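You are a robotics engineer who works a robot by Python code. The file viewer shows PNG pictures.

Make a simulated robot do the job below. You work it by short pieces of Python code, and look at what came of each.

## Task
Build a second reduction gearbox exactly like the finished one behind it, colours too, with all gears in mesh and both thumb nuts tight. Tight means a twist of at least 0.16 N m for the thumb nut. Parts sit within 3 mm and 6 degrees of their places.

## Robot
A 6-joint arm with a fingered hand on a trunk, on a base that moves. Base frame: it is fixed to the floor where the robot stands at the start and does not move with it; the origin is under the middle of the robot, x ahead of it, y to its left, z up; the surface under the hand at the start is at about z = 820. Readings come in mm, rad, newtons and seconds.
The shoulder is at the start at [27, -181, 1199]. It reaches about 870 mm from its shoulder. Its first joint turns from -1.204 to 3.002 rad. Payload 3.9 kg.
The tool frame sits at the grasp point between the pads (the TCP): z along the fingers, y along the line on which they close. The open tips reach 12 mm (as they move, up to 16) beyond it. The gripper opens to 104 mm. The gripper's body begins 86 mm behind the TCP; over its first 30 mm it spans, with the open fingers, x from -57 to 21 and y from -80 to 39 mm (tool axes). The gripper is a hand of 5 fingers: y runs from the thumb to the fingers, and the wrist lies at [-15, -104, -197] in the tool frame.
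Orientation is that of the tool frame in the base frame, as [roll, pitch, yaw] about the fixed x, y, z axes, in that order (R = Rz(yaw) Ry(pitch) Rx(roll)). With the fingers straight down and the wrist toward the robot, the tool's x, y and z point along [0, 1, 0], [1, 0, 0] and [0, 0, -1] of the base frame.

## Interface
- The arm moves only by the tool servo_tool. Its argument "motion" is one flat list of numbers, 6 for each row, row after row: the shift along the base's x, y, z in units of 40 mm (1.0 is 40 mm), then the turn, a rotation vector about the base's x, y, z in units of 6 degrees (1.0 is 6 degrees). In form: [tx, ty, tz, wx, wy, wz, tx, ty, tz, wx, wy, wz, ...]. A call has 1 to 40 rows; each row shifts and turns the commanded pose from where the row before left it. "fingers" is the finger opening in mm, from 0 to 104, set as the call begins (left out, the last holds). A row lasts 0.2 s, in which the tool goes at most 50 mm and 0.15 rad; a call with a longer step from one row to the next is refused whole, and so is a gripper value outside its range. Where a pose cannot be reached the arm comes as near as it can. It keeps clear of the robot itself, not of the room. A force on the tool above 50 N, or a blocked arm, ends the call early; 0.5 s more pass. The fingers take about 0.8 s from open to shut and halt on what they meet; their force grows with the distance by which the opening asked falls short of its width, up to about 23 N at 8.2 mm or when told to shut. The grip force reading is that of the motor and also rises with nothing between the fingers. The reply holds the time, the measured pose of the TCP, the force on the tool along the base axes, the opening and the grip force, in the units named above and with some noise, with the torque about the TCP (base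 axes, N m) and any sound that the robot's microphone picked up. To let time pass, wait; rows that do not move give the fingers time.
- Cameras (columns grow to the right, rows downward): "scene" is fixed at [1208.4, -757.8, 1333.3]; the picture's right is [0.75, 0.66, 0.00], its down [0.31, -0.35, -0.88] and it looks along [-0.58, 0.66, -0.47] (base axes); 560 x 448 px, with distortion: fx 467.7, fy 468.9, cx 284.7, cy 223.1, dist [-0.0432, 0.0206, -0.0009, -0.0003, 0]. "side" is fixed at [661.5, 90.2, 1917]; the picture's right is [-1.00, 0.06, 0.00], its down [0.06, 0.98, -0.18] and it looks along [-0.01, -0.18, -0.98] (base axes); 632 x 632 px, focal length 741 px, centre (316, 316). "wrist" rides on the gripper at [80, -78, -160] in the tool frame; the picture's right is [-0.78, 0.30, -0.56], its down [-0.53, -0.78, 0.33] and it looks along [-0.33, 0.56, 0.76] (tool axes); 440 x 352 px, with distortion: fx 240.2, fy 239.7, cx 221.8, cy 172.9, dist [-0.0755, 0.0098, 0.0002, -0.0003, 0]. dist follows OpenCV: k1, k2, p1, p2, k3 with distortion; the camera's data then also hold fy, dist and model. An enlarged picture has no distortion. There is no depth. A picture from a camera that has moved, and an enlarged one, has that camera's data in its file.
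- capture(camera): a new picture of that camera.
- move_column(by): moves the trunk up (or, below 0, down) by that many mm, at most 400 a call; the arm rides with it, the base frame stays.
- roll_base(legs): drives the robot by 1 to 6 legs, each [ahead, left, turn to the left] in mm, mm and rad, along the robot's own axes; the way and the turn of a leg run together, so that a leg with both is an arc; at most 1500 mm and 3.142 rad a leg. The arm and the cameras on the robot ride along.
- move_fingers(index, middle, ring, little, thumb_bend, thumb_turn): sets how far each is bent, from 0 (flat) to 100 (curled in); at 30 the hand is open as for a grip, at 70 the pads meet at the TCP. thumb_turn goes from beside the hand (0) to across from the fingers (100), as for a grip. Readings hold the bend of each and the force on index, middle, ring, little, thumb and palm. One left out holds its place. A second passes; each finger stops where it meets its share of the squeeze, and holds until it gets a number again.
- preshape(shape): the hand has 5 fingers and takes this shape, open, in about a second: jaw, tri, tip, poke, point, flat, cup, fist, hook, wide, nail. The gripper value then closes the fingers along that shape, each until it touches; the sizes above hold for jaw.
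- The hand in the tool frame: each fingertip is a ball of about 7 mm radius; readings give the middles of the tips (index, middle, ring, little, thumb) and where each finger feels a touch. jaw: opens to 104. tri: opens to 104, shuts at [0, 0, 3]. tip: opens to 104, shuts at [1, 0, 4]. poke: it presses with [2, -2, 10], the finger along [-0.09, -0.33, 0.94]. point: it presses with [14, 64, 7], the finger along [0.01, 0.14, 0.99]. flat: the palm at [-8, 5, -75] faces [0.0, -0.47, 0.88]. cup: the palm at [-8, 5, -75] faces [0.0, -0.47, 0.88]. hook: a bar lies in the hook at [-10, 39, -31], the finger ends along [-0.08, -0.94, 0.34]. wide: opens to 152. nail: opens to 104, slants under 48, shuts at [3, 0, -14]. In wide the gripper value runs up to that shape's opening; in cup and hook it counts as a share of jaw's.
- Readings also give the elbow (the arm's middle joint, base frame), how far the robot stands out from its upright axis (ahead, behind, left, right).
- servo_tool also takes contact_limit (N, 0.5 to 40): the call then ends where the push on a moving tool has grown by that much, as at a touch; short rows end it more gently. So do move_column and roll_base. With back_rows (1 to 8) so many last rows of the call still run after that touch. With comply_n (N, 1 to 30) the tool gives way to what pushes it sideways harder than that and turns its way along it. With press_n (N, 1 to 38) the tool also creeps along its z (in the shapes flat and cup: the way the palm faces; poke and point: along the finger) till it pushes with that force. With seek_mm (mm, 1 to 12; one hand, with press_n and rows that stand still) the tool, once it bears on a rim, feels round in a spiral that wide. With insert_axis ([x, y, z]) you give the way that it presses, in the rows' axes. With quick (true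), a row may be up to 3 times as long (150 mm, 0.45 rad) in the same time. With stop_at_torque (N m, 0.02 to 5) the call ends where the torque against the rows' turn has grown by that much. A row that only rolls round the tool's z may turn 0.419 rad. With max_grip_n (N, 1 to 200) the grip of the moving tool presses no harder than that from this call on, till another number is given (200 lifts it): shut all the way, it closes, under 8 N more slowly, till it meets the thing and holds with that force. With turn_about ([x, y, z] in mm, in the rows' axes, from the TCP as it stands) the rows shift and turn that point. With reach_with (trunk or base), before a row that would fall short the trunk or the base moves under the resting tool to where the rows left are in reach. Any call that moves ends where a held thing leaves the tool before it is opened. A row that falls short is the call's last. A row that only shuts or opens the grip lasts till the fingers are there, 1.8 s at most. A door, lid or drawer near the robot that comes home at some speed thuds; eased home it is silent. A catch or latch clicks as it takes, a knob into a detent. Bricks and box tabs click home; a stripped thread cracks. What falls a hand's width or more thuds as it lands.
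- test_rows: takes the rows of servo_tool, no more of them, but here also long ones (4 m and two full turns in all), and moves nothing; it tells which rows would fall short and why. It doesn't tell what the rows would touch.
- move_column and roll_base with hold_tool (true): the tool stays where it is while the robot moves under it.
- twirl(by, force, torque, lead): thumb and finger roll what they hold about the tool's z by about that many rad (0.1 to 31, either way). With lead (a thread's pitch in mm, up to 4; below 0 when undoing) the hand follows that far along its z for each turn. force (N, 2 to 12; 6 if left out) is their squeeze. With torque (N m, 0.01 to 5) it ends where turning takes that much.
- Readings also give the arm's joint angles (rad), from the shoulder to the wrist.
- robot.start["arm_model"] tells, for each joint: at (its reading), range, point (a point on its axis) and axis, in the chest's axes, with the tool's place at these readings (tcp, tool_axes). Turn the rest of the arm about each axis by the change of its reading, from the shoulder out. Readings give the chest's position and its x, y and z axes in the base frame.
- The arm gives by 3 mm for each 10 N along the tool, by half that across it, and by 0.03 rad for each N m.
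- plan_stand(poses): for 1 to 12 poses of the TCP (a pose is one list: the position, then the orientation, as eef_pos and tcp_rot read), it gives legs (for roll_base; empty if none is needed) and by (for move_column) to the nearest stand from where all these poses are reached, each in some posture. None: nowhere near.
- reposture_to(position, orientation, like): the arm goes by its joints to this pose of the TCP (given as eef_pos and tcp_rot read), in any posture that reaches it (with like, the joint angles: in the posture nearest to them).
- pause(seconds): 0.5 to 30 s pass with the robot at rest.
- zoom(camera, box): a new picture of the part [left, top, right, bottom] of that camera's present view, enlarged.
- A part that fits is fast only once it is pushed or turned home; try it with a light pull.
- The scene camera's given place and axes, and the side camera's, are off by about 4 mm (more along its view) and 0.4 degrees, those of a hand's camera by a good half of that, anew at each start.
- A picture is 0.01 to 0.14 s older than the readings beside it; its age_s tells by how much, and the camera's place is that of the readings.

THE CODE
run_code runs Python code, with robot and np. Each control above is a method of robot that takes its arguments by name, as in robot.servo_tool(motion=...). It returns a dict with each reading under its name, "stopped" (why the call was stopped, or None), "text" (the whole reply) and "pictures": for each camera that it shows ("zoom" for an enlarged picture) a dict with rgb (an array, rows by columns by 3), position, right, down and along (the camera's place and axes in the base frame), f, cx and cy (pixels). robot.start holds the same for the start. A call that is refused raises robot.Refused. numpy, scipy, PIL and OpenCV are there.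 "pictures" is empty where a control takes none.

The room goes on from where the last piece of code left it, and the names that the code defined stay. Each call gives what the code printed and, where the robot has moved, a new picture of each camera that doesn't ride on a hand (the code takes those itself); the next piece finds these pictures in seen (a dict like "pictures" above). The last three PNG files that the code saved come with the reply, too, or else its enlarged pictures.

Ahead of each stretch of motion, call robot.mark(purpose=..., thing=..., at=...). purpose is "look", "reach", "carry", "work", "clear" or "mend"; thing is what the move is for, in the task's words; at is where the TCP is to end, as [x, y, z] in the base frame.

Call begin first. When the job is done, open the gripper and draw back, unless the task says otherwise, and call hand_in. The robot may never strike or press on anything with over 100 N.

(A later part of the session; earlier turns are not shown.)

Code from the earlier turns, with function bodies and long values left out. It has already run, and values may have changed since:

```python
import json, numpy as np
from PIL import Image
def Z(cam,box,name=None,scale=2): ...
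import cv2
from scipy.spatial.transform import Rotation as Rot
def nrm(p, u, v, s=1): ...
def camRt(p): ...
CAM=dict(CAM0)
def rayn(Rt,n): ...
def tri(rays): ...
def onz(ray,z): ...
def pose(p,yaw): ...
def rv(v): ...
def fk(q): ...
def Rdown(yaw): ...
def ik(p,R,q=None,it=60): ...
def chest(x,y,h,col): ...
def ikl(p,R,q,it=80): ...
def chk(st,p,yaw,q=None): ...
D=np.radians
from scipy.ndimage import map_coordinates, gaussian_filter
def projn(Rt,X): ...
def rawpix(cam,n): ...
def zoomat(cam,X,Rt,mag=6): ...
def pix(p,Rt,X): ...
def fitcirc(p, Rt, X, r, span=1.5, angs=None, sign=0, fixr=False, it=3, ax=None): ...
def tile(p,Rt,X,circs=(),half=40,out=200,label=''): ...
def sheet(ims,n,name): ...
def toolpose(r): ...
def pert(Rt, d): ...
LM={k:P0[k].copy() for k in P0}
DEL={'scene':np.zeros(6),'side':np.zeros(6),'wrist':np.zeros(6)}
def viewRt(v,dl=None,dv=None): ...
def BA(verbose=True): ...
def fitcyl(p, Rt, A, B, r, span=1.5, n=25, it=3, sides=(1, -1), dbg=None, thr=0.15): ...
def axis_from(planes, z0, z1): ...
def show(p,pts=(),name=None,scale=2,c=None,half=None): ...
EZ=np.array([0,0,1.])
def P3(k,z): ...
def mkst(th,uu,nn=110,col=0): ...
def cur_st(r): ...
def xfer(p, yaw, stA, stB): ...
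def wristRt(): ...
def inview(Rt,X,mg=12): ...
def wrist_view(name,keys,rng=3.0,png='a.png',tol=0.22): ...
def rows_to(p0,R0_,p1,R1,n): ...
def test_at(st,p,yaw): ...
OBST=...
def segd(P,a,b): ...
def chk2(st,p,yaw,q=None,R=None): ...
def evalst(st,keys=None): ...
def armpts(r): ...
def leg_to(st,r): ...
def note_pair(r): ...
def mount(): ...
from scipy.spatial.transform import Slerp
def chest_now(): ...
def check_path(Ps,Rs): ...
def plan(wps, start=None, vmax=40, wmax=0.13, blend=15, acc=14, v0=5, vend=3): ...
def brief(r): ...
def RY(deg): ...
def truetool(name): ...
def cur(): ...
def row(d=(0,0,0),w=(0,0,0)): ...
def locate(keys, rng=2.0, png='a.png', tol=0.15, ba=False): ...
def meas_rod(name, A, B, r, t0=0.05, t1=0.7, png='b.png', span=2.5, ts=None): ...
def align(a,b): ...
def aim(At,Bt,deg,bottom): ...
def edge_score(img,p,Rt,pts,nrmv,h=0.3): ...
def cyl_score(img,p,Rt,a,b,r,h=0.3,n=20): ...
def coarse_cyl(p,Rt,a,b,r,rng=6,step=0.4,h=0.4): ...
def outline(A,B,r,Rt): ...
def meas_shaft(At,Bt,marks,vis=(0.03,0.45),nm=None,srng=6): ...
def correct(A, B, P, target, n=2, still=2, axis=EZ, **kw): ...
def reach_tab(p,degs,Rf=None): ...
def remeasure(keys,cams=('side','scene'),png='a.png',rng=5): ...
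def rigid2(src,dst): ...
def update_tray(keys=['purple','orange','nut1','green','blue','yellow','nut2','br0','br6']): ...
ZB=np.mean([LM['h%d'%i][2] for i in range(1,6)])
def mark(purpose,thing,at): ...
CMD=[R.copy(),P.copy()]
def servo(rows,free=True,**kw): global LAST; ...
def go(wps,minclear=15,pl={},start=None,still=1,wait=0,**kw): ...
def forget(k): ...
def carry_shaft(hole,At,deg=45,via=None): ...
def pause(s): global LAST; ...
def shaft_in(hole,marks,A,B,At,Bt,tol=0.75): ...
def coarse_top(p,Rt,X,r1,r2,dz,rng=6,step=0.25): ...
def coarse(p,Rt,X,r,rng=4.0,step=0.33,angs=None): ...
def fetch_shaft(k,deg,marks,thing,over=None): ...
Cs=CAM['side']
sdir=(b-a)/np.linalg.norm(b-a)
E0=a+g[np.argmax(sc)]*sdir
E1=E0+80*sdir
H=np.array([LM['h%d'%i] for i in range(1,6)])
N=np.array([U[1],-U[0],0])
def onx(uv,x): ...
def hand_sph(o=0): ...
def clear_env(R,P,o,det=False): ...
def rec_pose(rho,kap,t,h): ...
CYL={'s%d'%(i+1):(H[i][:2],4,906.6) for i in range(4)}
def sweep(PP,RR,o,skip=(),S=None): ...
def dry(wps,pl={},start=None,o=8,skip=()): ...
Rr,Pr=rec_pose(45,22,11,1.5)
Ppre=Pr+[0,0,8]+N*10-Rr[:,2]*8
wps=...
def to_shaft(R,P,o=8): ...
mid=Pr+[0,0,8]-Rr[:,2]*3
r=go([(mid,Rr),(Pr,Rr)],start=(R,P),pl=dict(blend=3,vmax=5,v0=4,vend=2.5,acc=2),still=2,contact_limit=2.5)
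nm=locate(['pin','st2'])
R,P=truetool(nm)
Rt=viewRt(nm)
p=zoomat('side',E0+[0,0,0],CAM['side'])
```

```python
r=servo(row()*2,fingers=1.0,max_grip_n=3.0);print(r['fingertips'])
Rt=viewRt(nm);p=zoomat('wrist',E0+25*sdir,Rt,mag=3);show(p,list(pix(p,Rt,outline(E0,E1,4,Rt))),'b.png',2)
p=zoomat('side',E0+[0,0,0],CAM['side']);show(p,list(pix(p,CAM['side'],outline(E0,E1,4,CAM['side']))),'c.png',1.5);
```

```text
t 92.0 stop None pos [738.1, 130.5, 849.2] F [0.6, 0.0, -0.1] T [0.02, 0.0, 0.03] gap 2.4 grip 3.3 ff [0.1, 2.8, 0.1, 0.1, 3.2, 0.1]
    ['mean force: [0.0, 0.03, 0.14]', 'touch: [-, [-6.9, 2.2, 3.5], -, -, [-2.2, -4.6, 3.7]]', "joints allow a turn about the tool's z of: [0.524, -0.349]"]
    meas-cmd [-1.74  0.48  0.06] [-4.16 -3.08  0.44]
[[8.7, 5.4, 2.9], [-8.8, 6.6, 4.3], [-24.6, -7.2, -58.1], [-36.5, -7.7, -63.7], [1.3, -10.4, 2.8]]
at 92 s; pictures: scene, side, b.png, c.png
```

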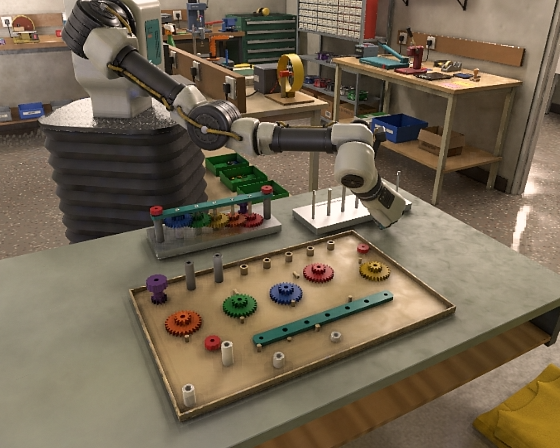

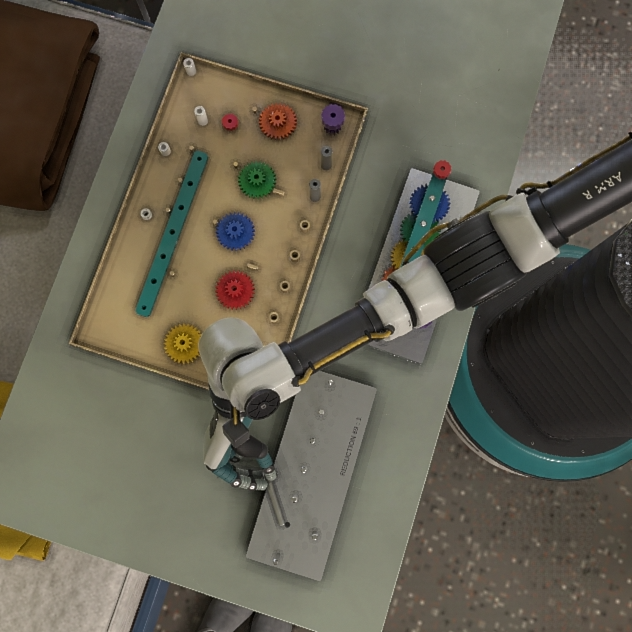

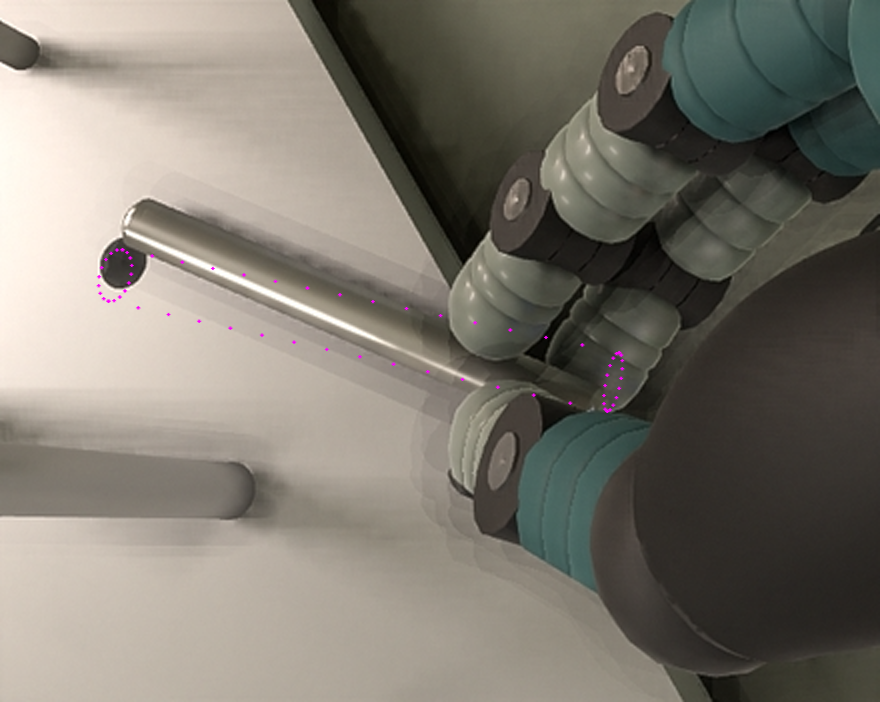

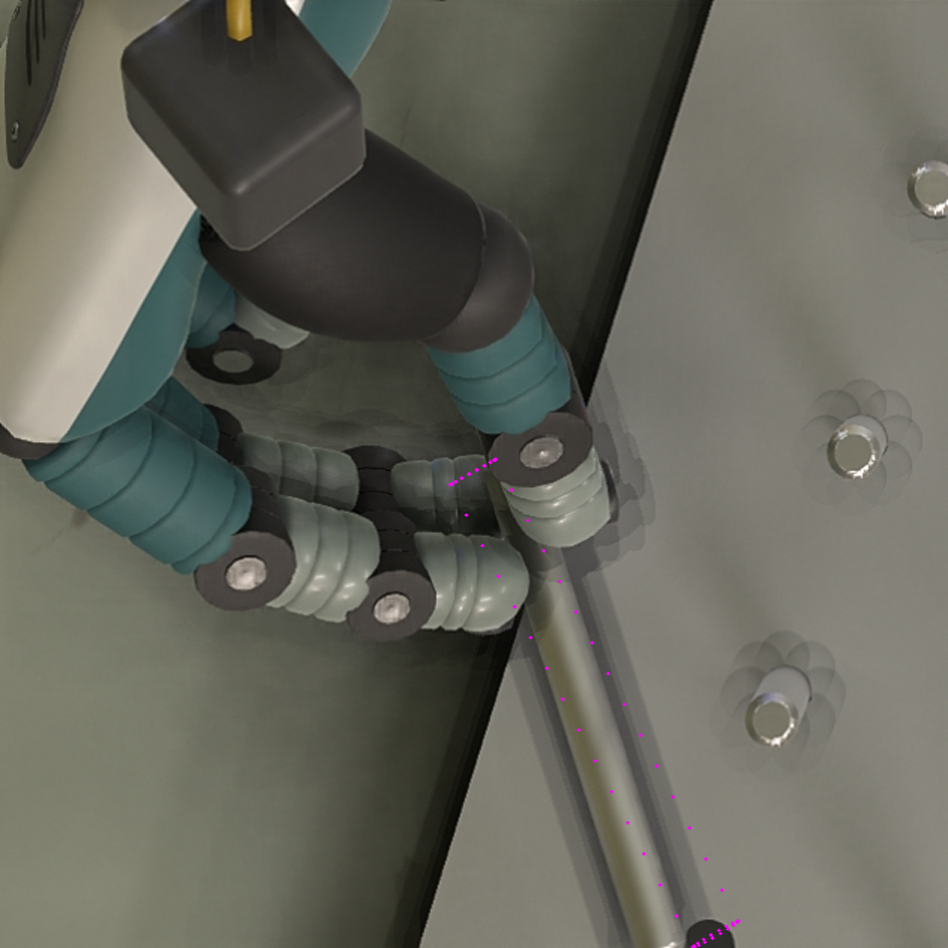

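```python
r=servo(row()*3,fingers=15);print(r['fingertips'])
nm=locate(['pin','st2','h5']);R,P=truetool(nm);Rt=viewRt(nm)
def meas_lying(E0,E1):
    z=ZB+4;p=zoomat('side',(E0+E1)/2,Cs)
    a,b=coarse_cyl(p,Cs,E0+(E1-E0)*.3,E0+(E1-E0)*.92,4,8);a,b,rr,e=fitcyl(p,Cs,a,b,4,span=0.8);print(rr,e)
    a,b=onz(rayn(Cs,projn(Cs,a)[0]),z),onz(rayn(Cs,projn(Cs,b)[0]),z);sd=(b-a)/np.linalg.norm(b-a)
    img=gaussian_filter(p['rgb'].astype(float),(0.8,0.8,0));w_=np.cross(sd,EZ)
    g=np.arange(0,14,0.1);sc=[edge_score(img,p,Cs,b+t*sd+np.linspace(-2.5,2.5,7)[:,None]*w_,sd).mean() for t in g]
    E1=b+g[np.argmax(sc)]*sd;E0=E1-80*sd
    show(p,list(pix(p,Cs,outline(E0,E1,4,Cs))),'c.png',1.5)
    return E0,E1,sd
E0,E1,sd2=meas_lying(E0+[-1.5,0,0],E1+[5,3,0]);print(E0,E1,sd2,R.T@(E0+11*sd2-P),R.T@sd2)
p=zoomat('wrist',E0+25*sdir,Rt,mag=3);show(p,list(pix(p,Rt,outline(E0,E1,4,Rt))),'b.png',2);
```

```text
t 93.4 stop None pos [738.1, 130.6, 849.2] F [-0.2, 0.3, -0.3] T [-0.01, -0.01, -0.01] gap 16.8 grip 0.0 ff [0.0, 0.1, 0.0, 0.0, 0.0, 0.1]
    ['mean force: [-0.04, -0.16, 0.09]', "joints allow a turn about the tool's z of: [0.524, -0.349]"]
    meas-cmd [-1.3   0.46  0.06] [-3.14 -2.32  0.32]
[[9.2, 14.6, 3.9], [-9.8, 14.4, 4.1], [-24.0, -6.9, -55.2], [-37.1, -7.9, -61.7], [-0.2, -16.5, 2.4]]
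   view w42 ['pin', 'st2', 'h5'] d [ 0.78 -0.67 -0.45  0.21  0.01  0.02] res mm 0.12
3.947915000744557 0.02711392704740545
[737.74 119.27 844.7 ] [717.35 196.63 844.7 ] [-0.25  0.97  0.  ] [-1.9  -2.02  4.9 ] [0.75 0.16 0.65]
at 93 s; pictures: scene, side, a.png, c.png, b.png
```

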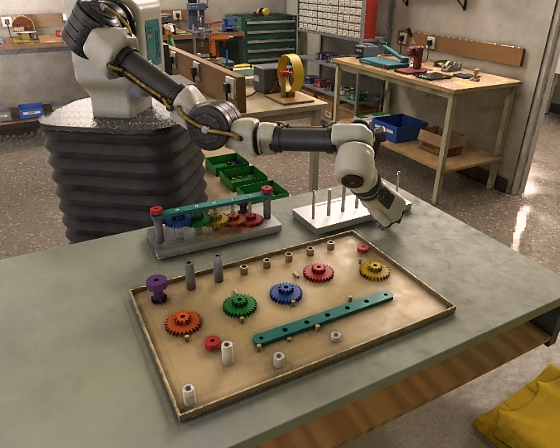

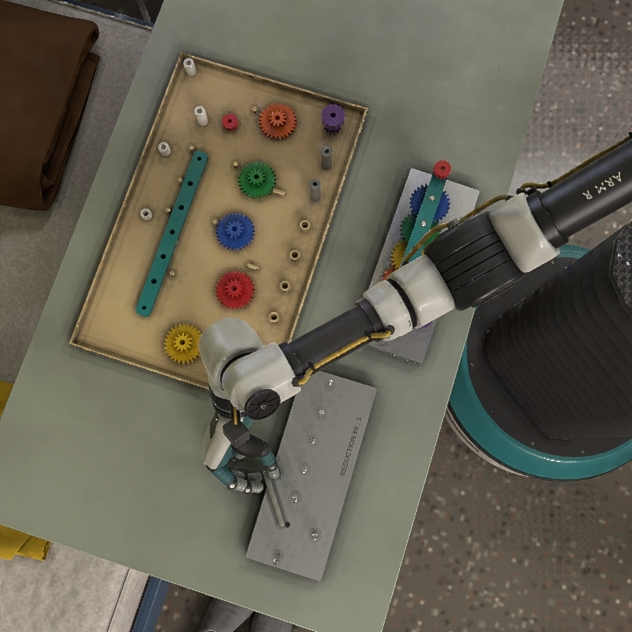

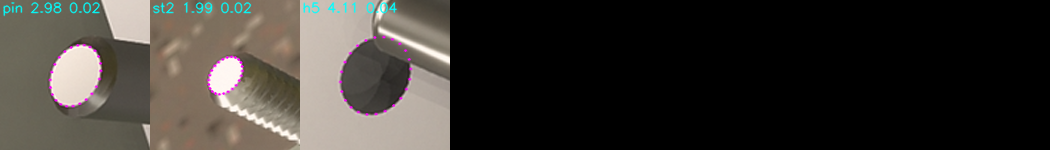

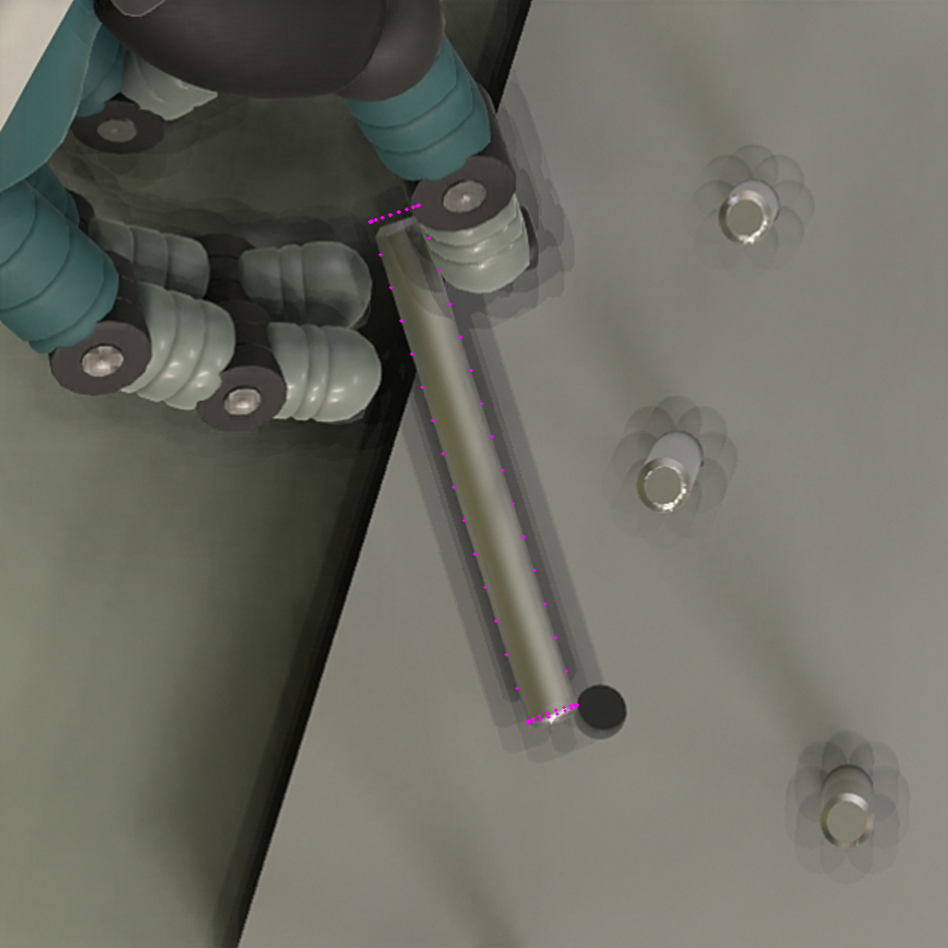

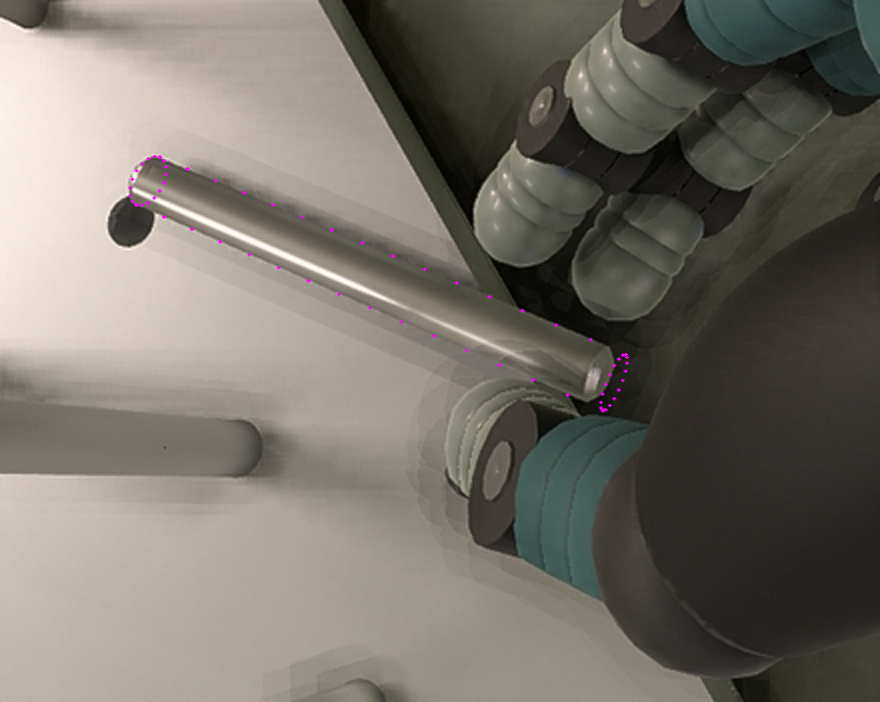

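```python
E0=E0+1.7*sd2;E1=E0+80*sd2
cv=R@np.array([0.655,0,-0.755])
for dc in(0,-1.5,-2.2):
    for ds in(0,1.5,3):
        Pn=P+dc*cv+ds*sd2;dp,dt,_=clear_env(R,Pn,1.5,True);print(dc,ds,'plate',dp[[0,1,4,5,8,9]],'table %.1f'%dt.min())
```

```text
0 0 plate [1.46 4.38 2.52 1.27 4.5  5.66] table 8.1
0 1.5 plate [1.46 4.38 1.99 0.63 3.63 4.79] table 8.1
0 3 plate [1.46 4.38 1.5  0.09 2.76 3.92] table 8.1
-1.5 0 plate [0.08 3.   1.18 0.12 4.04 5.2 ] table 6.7
-1.5 1.5 plate [ 0.08  3.    0.6  -0.63  3.17  4.33] table 6.7
-1.5 3 plate [ 0.08  3.    0.08 -1.3   2.29  3.46] table 6.7
-2.2 0 plate [-0.57  2.35  0.57 -0.32  3.82  4.98] table 6.1
-2.2 1.5 plate [-0.57  2.35 -0.03 -1.14  2.95  4.11] table 6.1
-2.2 3 plate [-0.57  2.35 -0.57 -1.89  2.08  3.24] table 6.1
at 93 s; pictures: none, as the robot has not moved
```

```python
d=-1.5*cv+0.5*sd2
r=servo(row(d)+row()*3)
nm=locate(['pin','st2','h5']);R,P=truetool(nm);Rt=viewRt(nm);s=R.T@(E0+10*sd2-P);print(s,'c',s@[0.655,0,-0.755])
r=servo(row()*2,fingers=1.0,max_grip_n=3.0);print(r['fingertips'])
p=zoomat('wrist',E0+25*sdir,Rt,mag=3);show(p,list(pix(p,Rt,outline(E0,E1,4,Rt))),'b.png',2)
p=zoomat('side',E0+[0,0,0],CAM['side']);show(p,list(pix(p,CAM['side'],outline(E0,E1,4,CAM['side']))),'c.png',1.5);
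```

```text
t 94.3 stop None pos [738.5, 129.9, 846.0] F [0.8, 0.3, 0.5] T [-0.01, 0.04, -0.01] gap 16.4 grip 0.0 ff [0.0, 0.1, 0.1, 0.0, 0.0, 0.0]
    ['mean force: [-0.45, -0.15, -0.13]', "joints allow a turn about the tool's z of: [0.524, -0.349]"]
    meas-cmd [ 0.38 -0.62 -0.6 ] [-2.02 -1.06 -0.2 ]
   view w43 ['pin', 'st2', 'h5'] d [ 0.19 -0.09  0.08  0.46  0.03 -0.7 ] res mm 0.07
[-0.32 -2.55  4.69] c -3.7486074016639157
t 95.6 stop None pos [738.4, 130.0, 845.9] F [-0.1, 0.1, -0.3] T [0.0, 0.01, 0.02] gap 5.8 grip 2.4 ff [1.0, 1.5, 0.1, 0.1, 2.2, 0.0]
    ['mean force: [-0.11, -0.03, -0.27]', 'touch: [[6.3, 4.0, 6.6], [-6.2, 4.5, 1.3], -, -, [-1.1, -2.8, 3.2]]', "joints allow a turn about the tool's z of: [0.524, -0.349]"]
    meas-cmd [ 0.14 -0.35 -0.61] [-1.49 -0.61 -0.12]
[[8.4, 7.9, 4.7], [-8.9, 7.5, 4.7], [-24.7, -6.4, -59.4], [-35.7, -7.8, -65.6], [-0.1, -10.3, 1.3]]
at 96 s; pictures: scene, side, a.png, b.png, c.png
```

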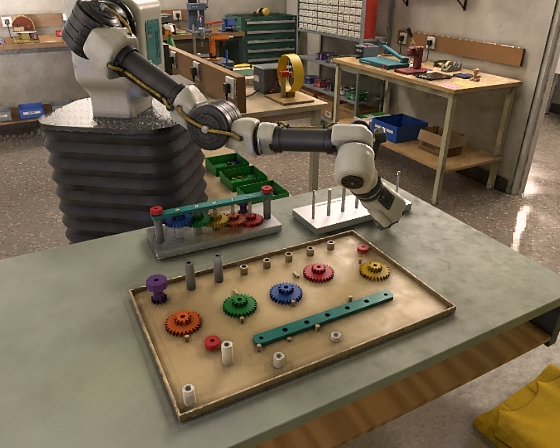

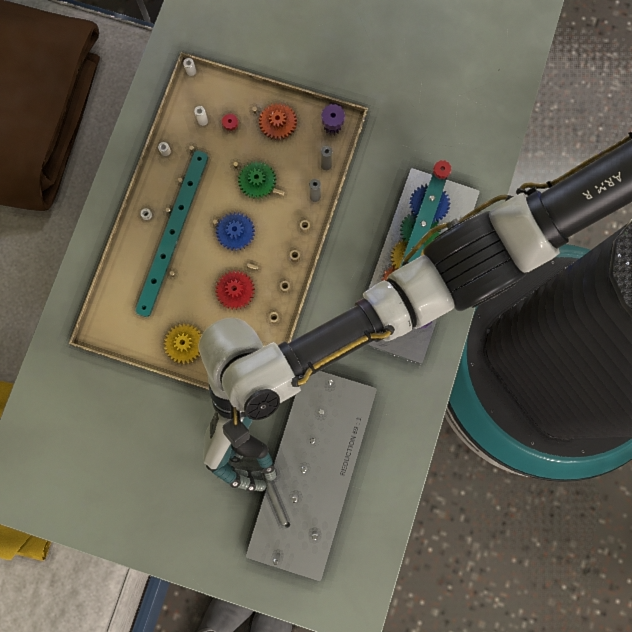

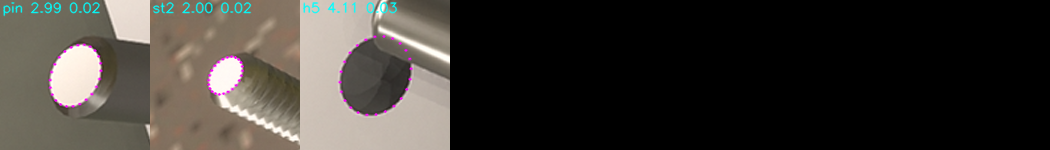

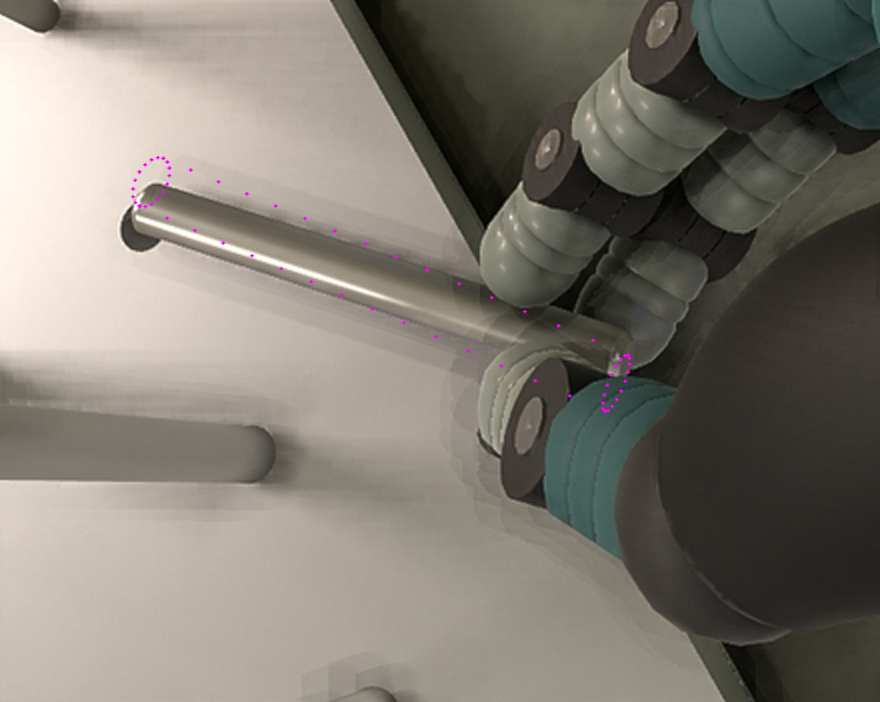

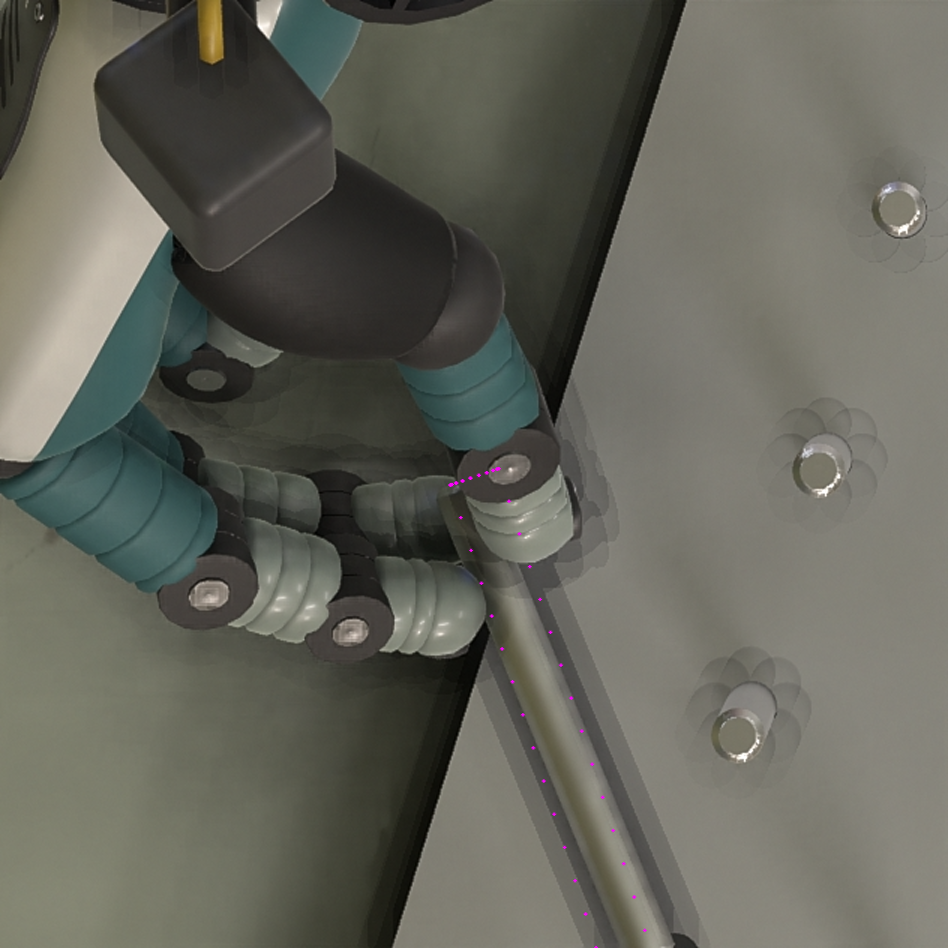

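```python
R,P=CMD[0].copy(),CMD[1].copy()
sd=np.array([-0.375,0.927,0]);Ef=np.array([712.0,195.8,ZB]);ax=np.cross(EZ,sd)
Rend=Rdown(np.arctan2(sd[1],sd[0]));g0=np.array([0,0.8,4.0]);G0=P+R@g0
sl=Slerp([0,1],Rot.from_matrix([R,Rend]));wps=[]
for f in(0.25,0.5,0.75,1.0):
    Ri=sl(f).as_matrix();Gi=Ef+rv(ax*D(45*f))@(G0-Ef)+[0,0,2*f];wps.append((Gi-Ri@g0,Ri))
wps.append((wps[-1][0]+[0,0,26]+8*sd,Rend));print([w[0] for w in wps])
dry(wps,dict(blend=6,vmax=22),o=0)
r=go(wps,pl=dict(blend=6,vmax=22),still=1);print(r['fingertips'])
R,P=cur();Wn,_=wristRt();Rt=pert(Wn,DEL['wrist'])
p=zoomat('wrist',P+[0,0,-25]+15*sd,Rt,mag=2.5);show(p,[],'b.png',2)
p=zoomat('scene',P-[0,0,30],CAM['scene']);show(p,[],'c.png',2);
```

```text
[array([737.38, 132.3 , 861.11]), array([735.15, 136.99, 874.56]), array([731.98, 143.9 , 886.74]), array([727.99, 152.77, 897.17]), array([724.99, 160.18, 923.17])]
10 (0.18, 52, 0.1) hand (10.9, 's4', 1, 8) every row is in reach
t 98.7 stop None pos [724.6, 161.5, 922.2] F [0.2, -0.1, -0.5] T [-0.03, 0.03, -0.02] gap 4.7 grip 3.0 ff [0.3, 1.3, 0.1, 0.1, 1.5, 0.0]
    ['touch: [[3.5, 4.4, 2.9], [-4.1, 4.4, 2.6], -, -, [-0.9, -2.0, 2.1]]', "joints allow a turn about the tool's z of: [1.047, -1.396]"]
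    meas-cmd [ 0.27  0.57 -0.74] [5.38 2.58 1.61]
   rows 11 margin 0.18 clear 52 off [ 0.27  0.57 -0.74] [5.38 2.58 1.61]
[[8.0, 6.6, 2.7], [-9.1, 7.6, 3.5], [-24.8, -5.8, -60.9], [-35.9, -6.2, -66.2], [0.0, -8.0, 2.4]]
at 99 s; pictures: scene, side, b.png, c.png
```

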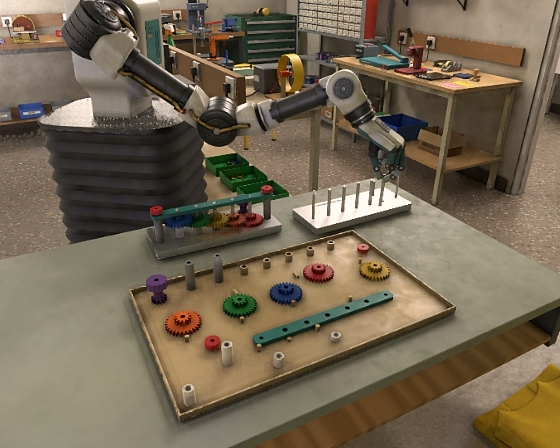

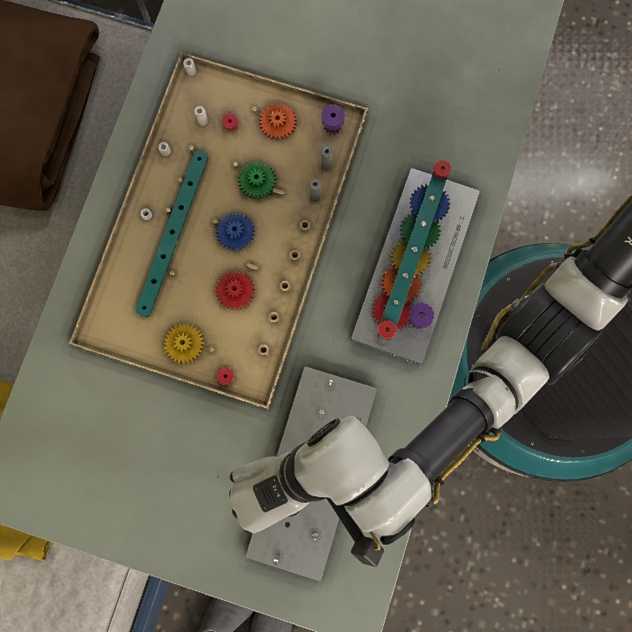

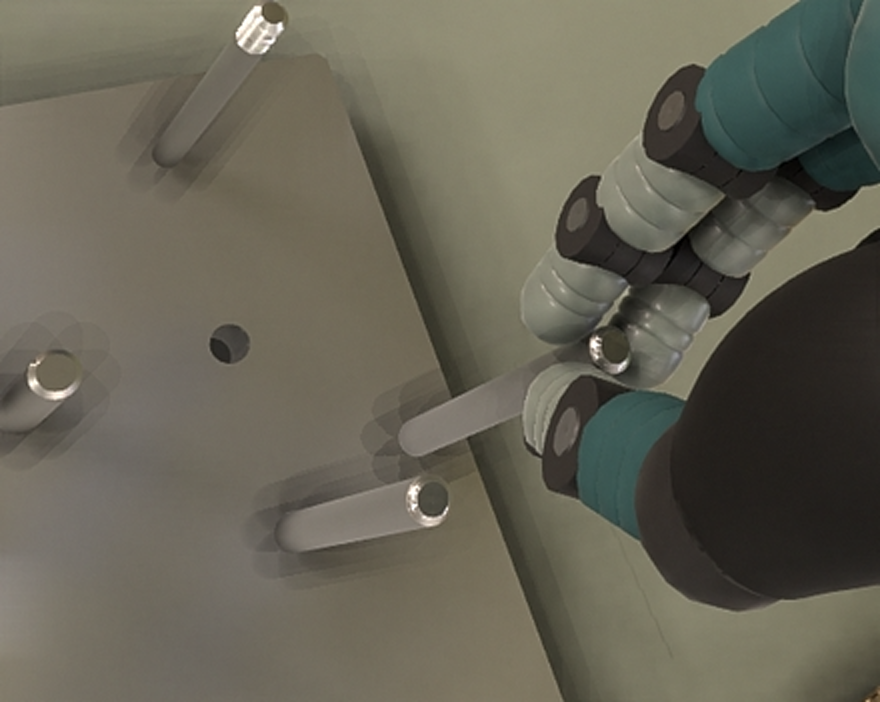

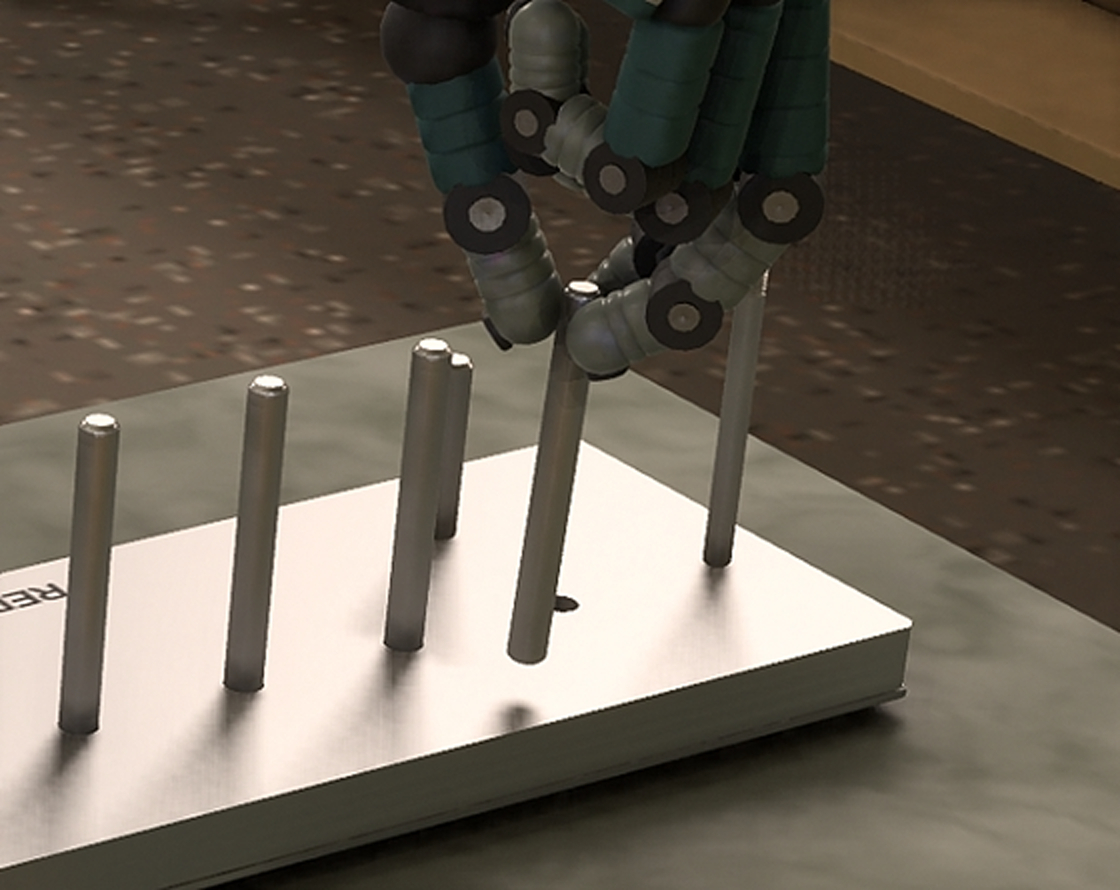

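```python
MK=['pin','st2','h5']
nm,A,B,At,Bt=meas_shaft(np.array([0,-2,75.]),np.array([0,1.5,-5.]),MK);print(LM['h5']-A)
Image.open('b.png').save('c.png')
```

```text
view w44 ['st2', 'h5'] d [ 0.38 -0.06  0.01 -0.04  0.2   0.09] res mm 0.01
    bottom [724.98 157.09 847.52] top [726.95 160.16 927.44] lean deg [1.42 2.2 ] fits 0.04 0.08 0.02 in tool [-2.48 -2.15 75.36] [ 0.09  0.84 -4.54]
[-14.83  40.17  -6.85]
at 99 s; pictures: a.png, b.png, c.png
```

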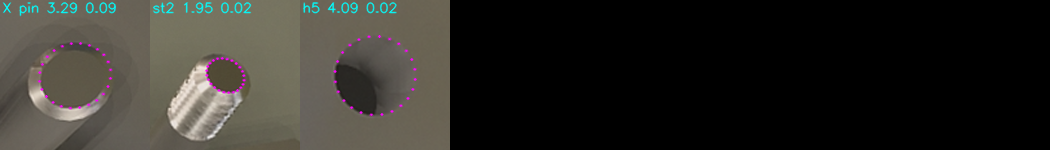

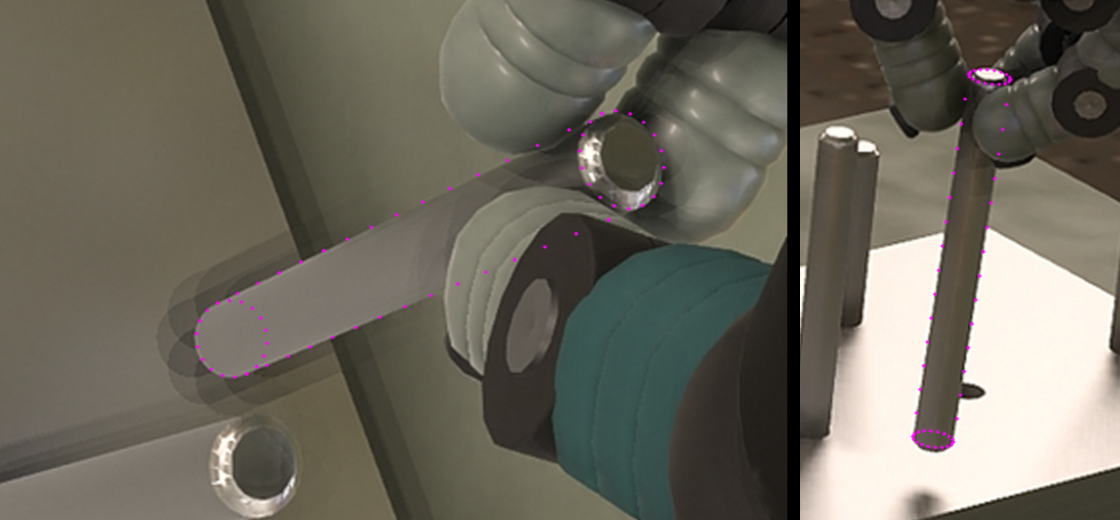

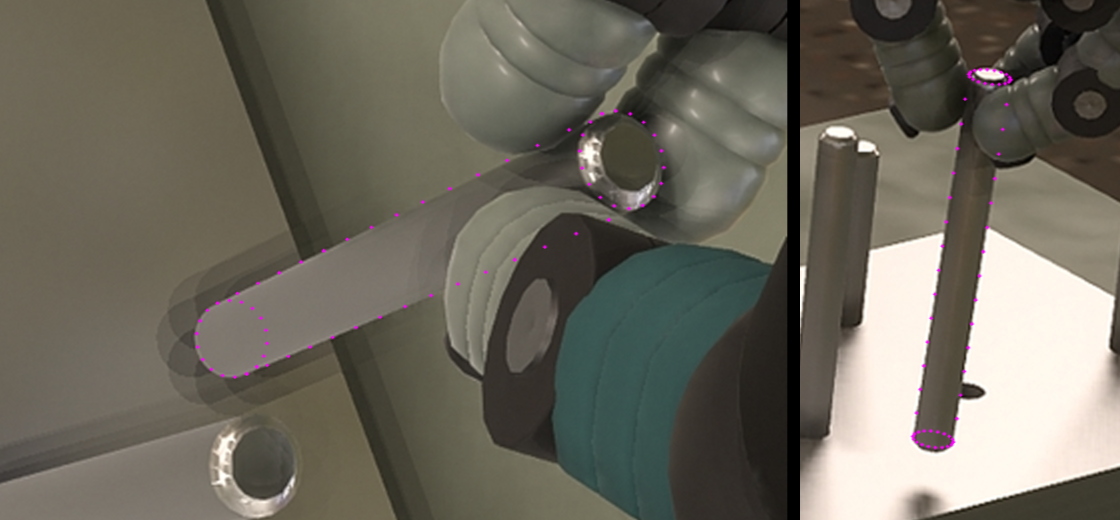

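```python
R,P=truetool(nm)
Ph,Rh=aim(At,Bt,45,P3('h5',ZB+5.5));mark('carry','first shaft into the base plate',Ph-[0,0,19])
r=go([(Ph,Rh)],start=(R,P),pl=dict(vmax=14,acc=6),still=2);print(r['fingertips'])
nm,A,B,At,Bt=meas_shaft(At,Bt,MK);print(LM['h5']-A)
```

```text
t 100.2 stop None pos [708.4, 195.6, 921.5] F [0.4, 0.1, 0.8] T [-0.04, -0.02, 0.02] gap 4.7 grip 2.7 ff [0.4, 1.3, 0.0, 0.0, 1.5, 0.0]
    ['mean force: [-0.3, 0.38, -0.44]', 'touch: [[3.3, 3.6, 2.6], [-3.8, 4.1, 3.3], -, -, [-0.9, -2.7, 3.8]]', "joints allow a turn about the tool's z of: [0.0, -1.396]"]
    meas-cmd [ 0.39 -1.56 -0.23] [-1.85 -0.36  1.3 ]
   rows 7 margin 0.12 clear 119 off [-0.75 -1.03 -0.14] [-5.75 -2.   -0.72]
[[8.0, 6.6, 2.7], [-9.1, 7.6, 3.5], [-24.8, -5.8, -60.9], [-35.9, -6.2, -66.2], [0.0, -8.0, 2.4]]
   view w45 ['pin', 'h5'] d [ 0.06  0.22 -0.05  0.68 -0.23 -0.15] res mm 0.08
    bottom [709.37 195.35 845.84] top [709.82 196.64 925.83] lean deg [0.33 0.92] fits 0.04 0.08 0.01 in tool [-2.93 -2.98 75.52] [ 0.07  0.96 -4.33]
[ 0.78  1.92 -5.17]
at 100 s; pictures: scene, side, a.png, b.png
```

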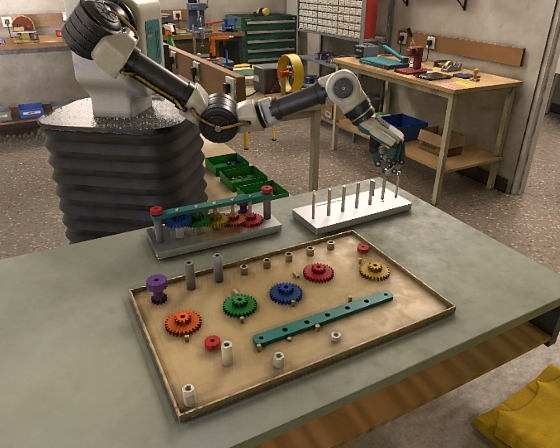

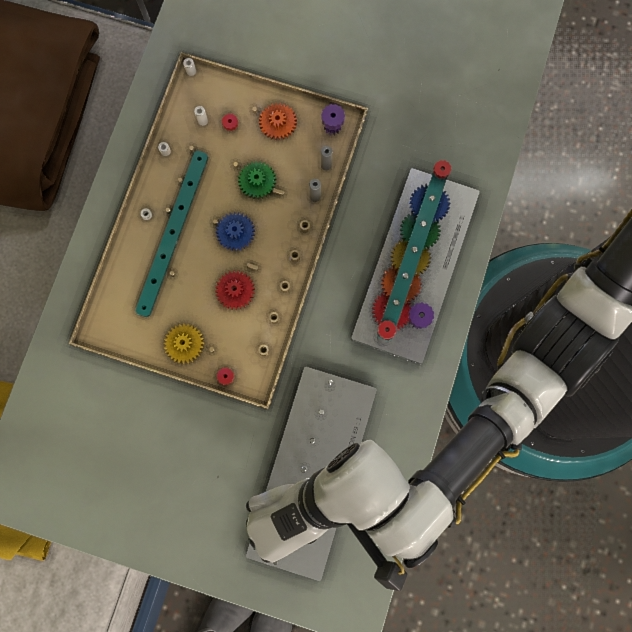

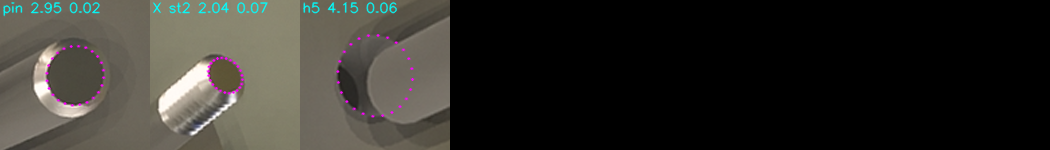

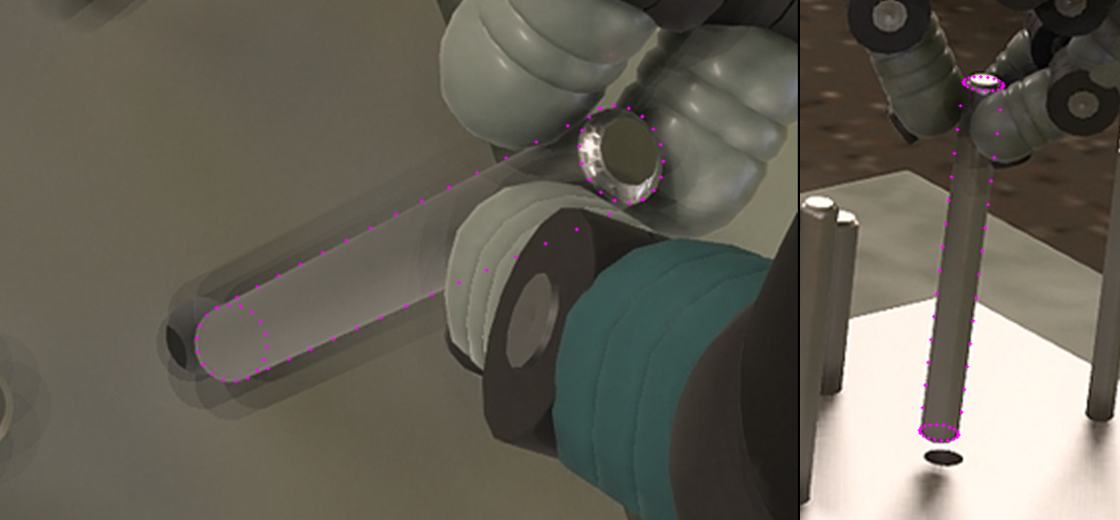

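```python
MK=['pin','st2']
out=shaft_in('h5',MK,A,B,At,Bt,tol=0.9)
```

```text
t 100.9 stop None pos [708.4, 197.6, 918.7] F [0.5, -0.5, -0.4] T [-0.01, -0.01, -0.01] gap 4.7 grip 2.9 ff [0.4, 1.3, 0.0, 0.0, 1.4, 0.0]
    ['mean force: [0.03, 0.09, -0.76]', 'touch: [[3.0, 3.9, 2.8], [-4.2, 4.1, 2.7], -, -, [-0.7, -0.9, 3.0]]', "joints allow a turn about the tool's z of: [0.175, -1.396]"]
    meas-cmd [-0.1  -1.51  0.64] [-0.95 -0.74  0.64]
   view w46 ['pin'] d [ 0.04  0.1  -0.02 -0.08  0.02 -0.03] res mm 0.00
    bottom [710.8  196.26 842.1 ] top [711.1  197.16 922.09] lean deg [0.22 0.64] fits 0.04 0.09 0.01 in tool [-3.14 -2.26 76.56] [-0.43  1.44 -3.31]
[-0.65  1.01 -1.43] moved [ 1.43  0.91 -3.74]
t 101.6 stop None pos [707.4, 198.9, 917.8] F [0.0, 0.1, -0.3] T [-0.02, 0.02, -0.01] gap 4.7 grip 3.1 ff [0.4, 1.3, 0.1, 0.0, 1.5, 0.0]
    ['mean force: [-0.03, -0.58, 0.04]', 'touch: [[3.1, 3.6, 3.6], [-3.3, 4.6, 2.1], -, -, [-0.9, -1.8, 2.5]]', "joints allow a turn about the tool's z of: [0.0, -1.396]"]
    meas-cmd [-0.75 -1.   -0.74] [-0.69  0.11  0.7 ]
   view w47 ['pin', 'st2'] d [ 0.76 -0.68 -0.02  0.51  0.47 -0.25] res mm 0.03
    bottom [709.57 197.33 841.84] top [710.19 198.21 921.83] lean deg [0.44 0.63] fits 0.06 0.08 0.01 in tool [-2.82 -2.74 76.04] [-0.23  1.2  -3.82]
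[ 0.58 -0.06 -1.17] moved [-1.23  1.07 -0.26]
t 103.7 stop None pos [709.0, 198.8, 902.8] F [0.6, -0.6, 2.1] T [-0.02, 0.01, -0.04] gap 1.6 grip 2.8 ff [0.8, 2.1, 0.1, 0.1, 2.1, 0.0]
    ['touch: [[2.7, 3.9, 2.8], [-4.0, 2.6, 3.3], -, -, [-0.9, -1.3, 3.3]]', "joints allow a turn about the tool's z of: [0.175, -1.396]"]
    meas-cmd [0.95 0.33 2.05] [ 0.5  -1.65 -0.61]
   view w48 ['pin', 'st2'] d [ 0.48  0.8   1.36 -0.27  0.36 -1.01] res mm 0.08
    bottom [710.   197.14 826.52] top [710.44 198.05 906.51] lean deg [0.31 0.65] fits 0.05 0.10 0.01 in tool [-2.69 -2.71 75.91] [-0.02  1.16 -3.95]
depth [ 0.15  0.13 14.15]
at 104 s; pictures: scene, side, a.png, b.png
```

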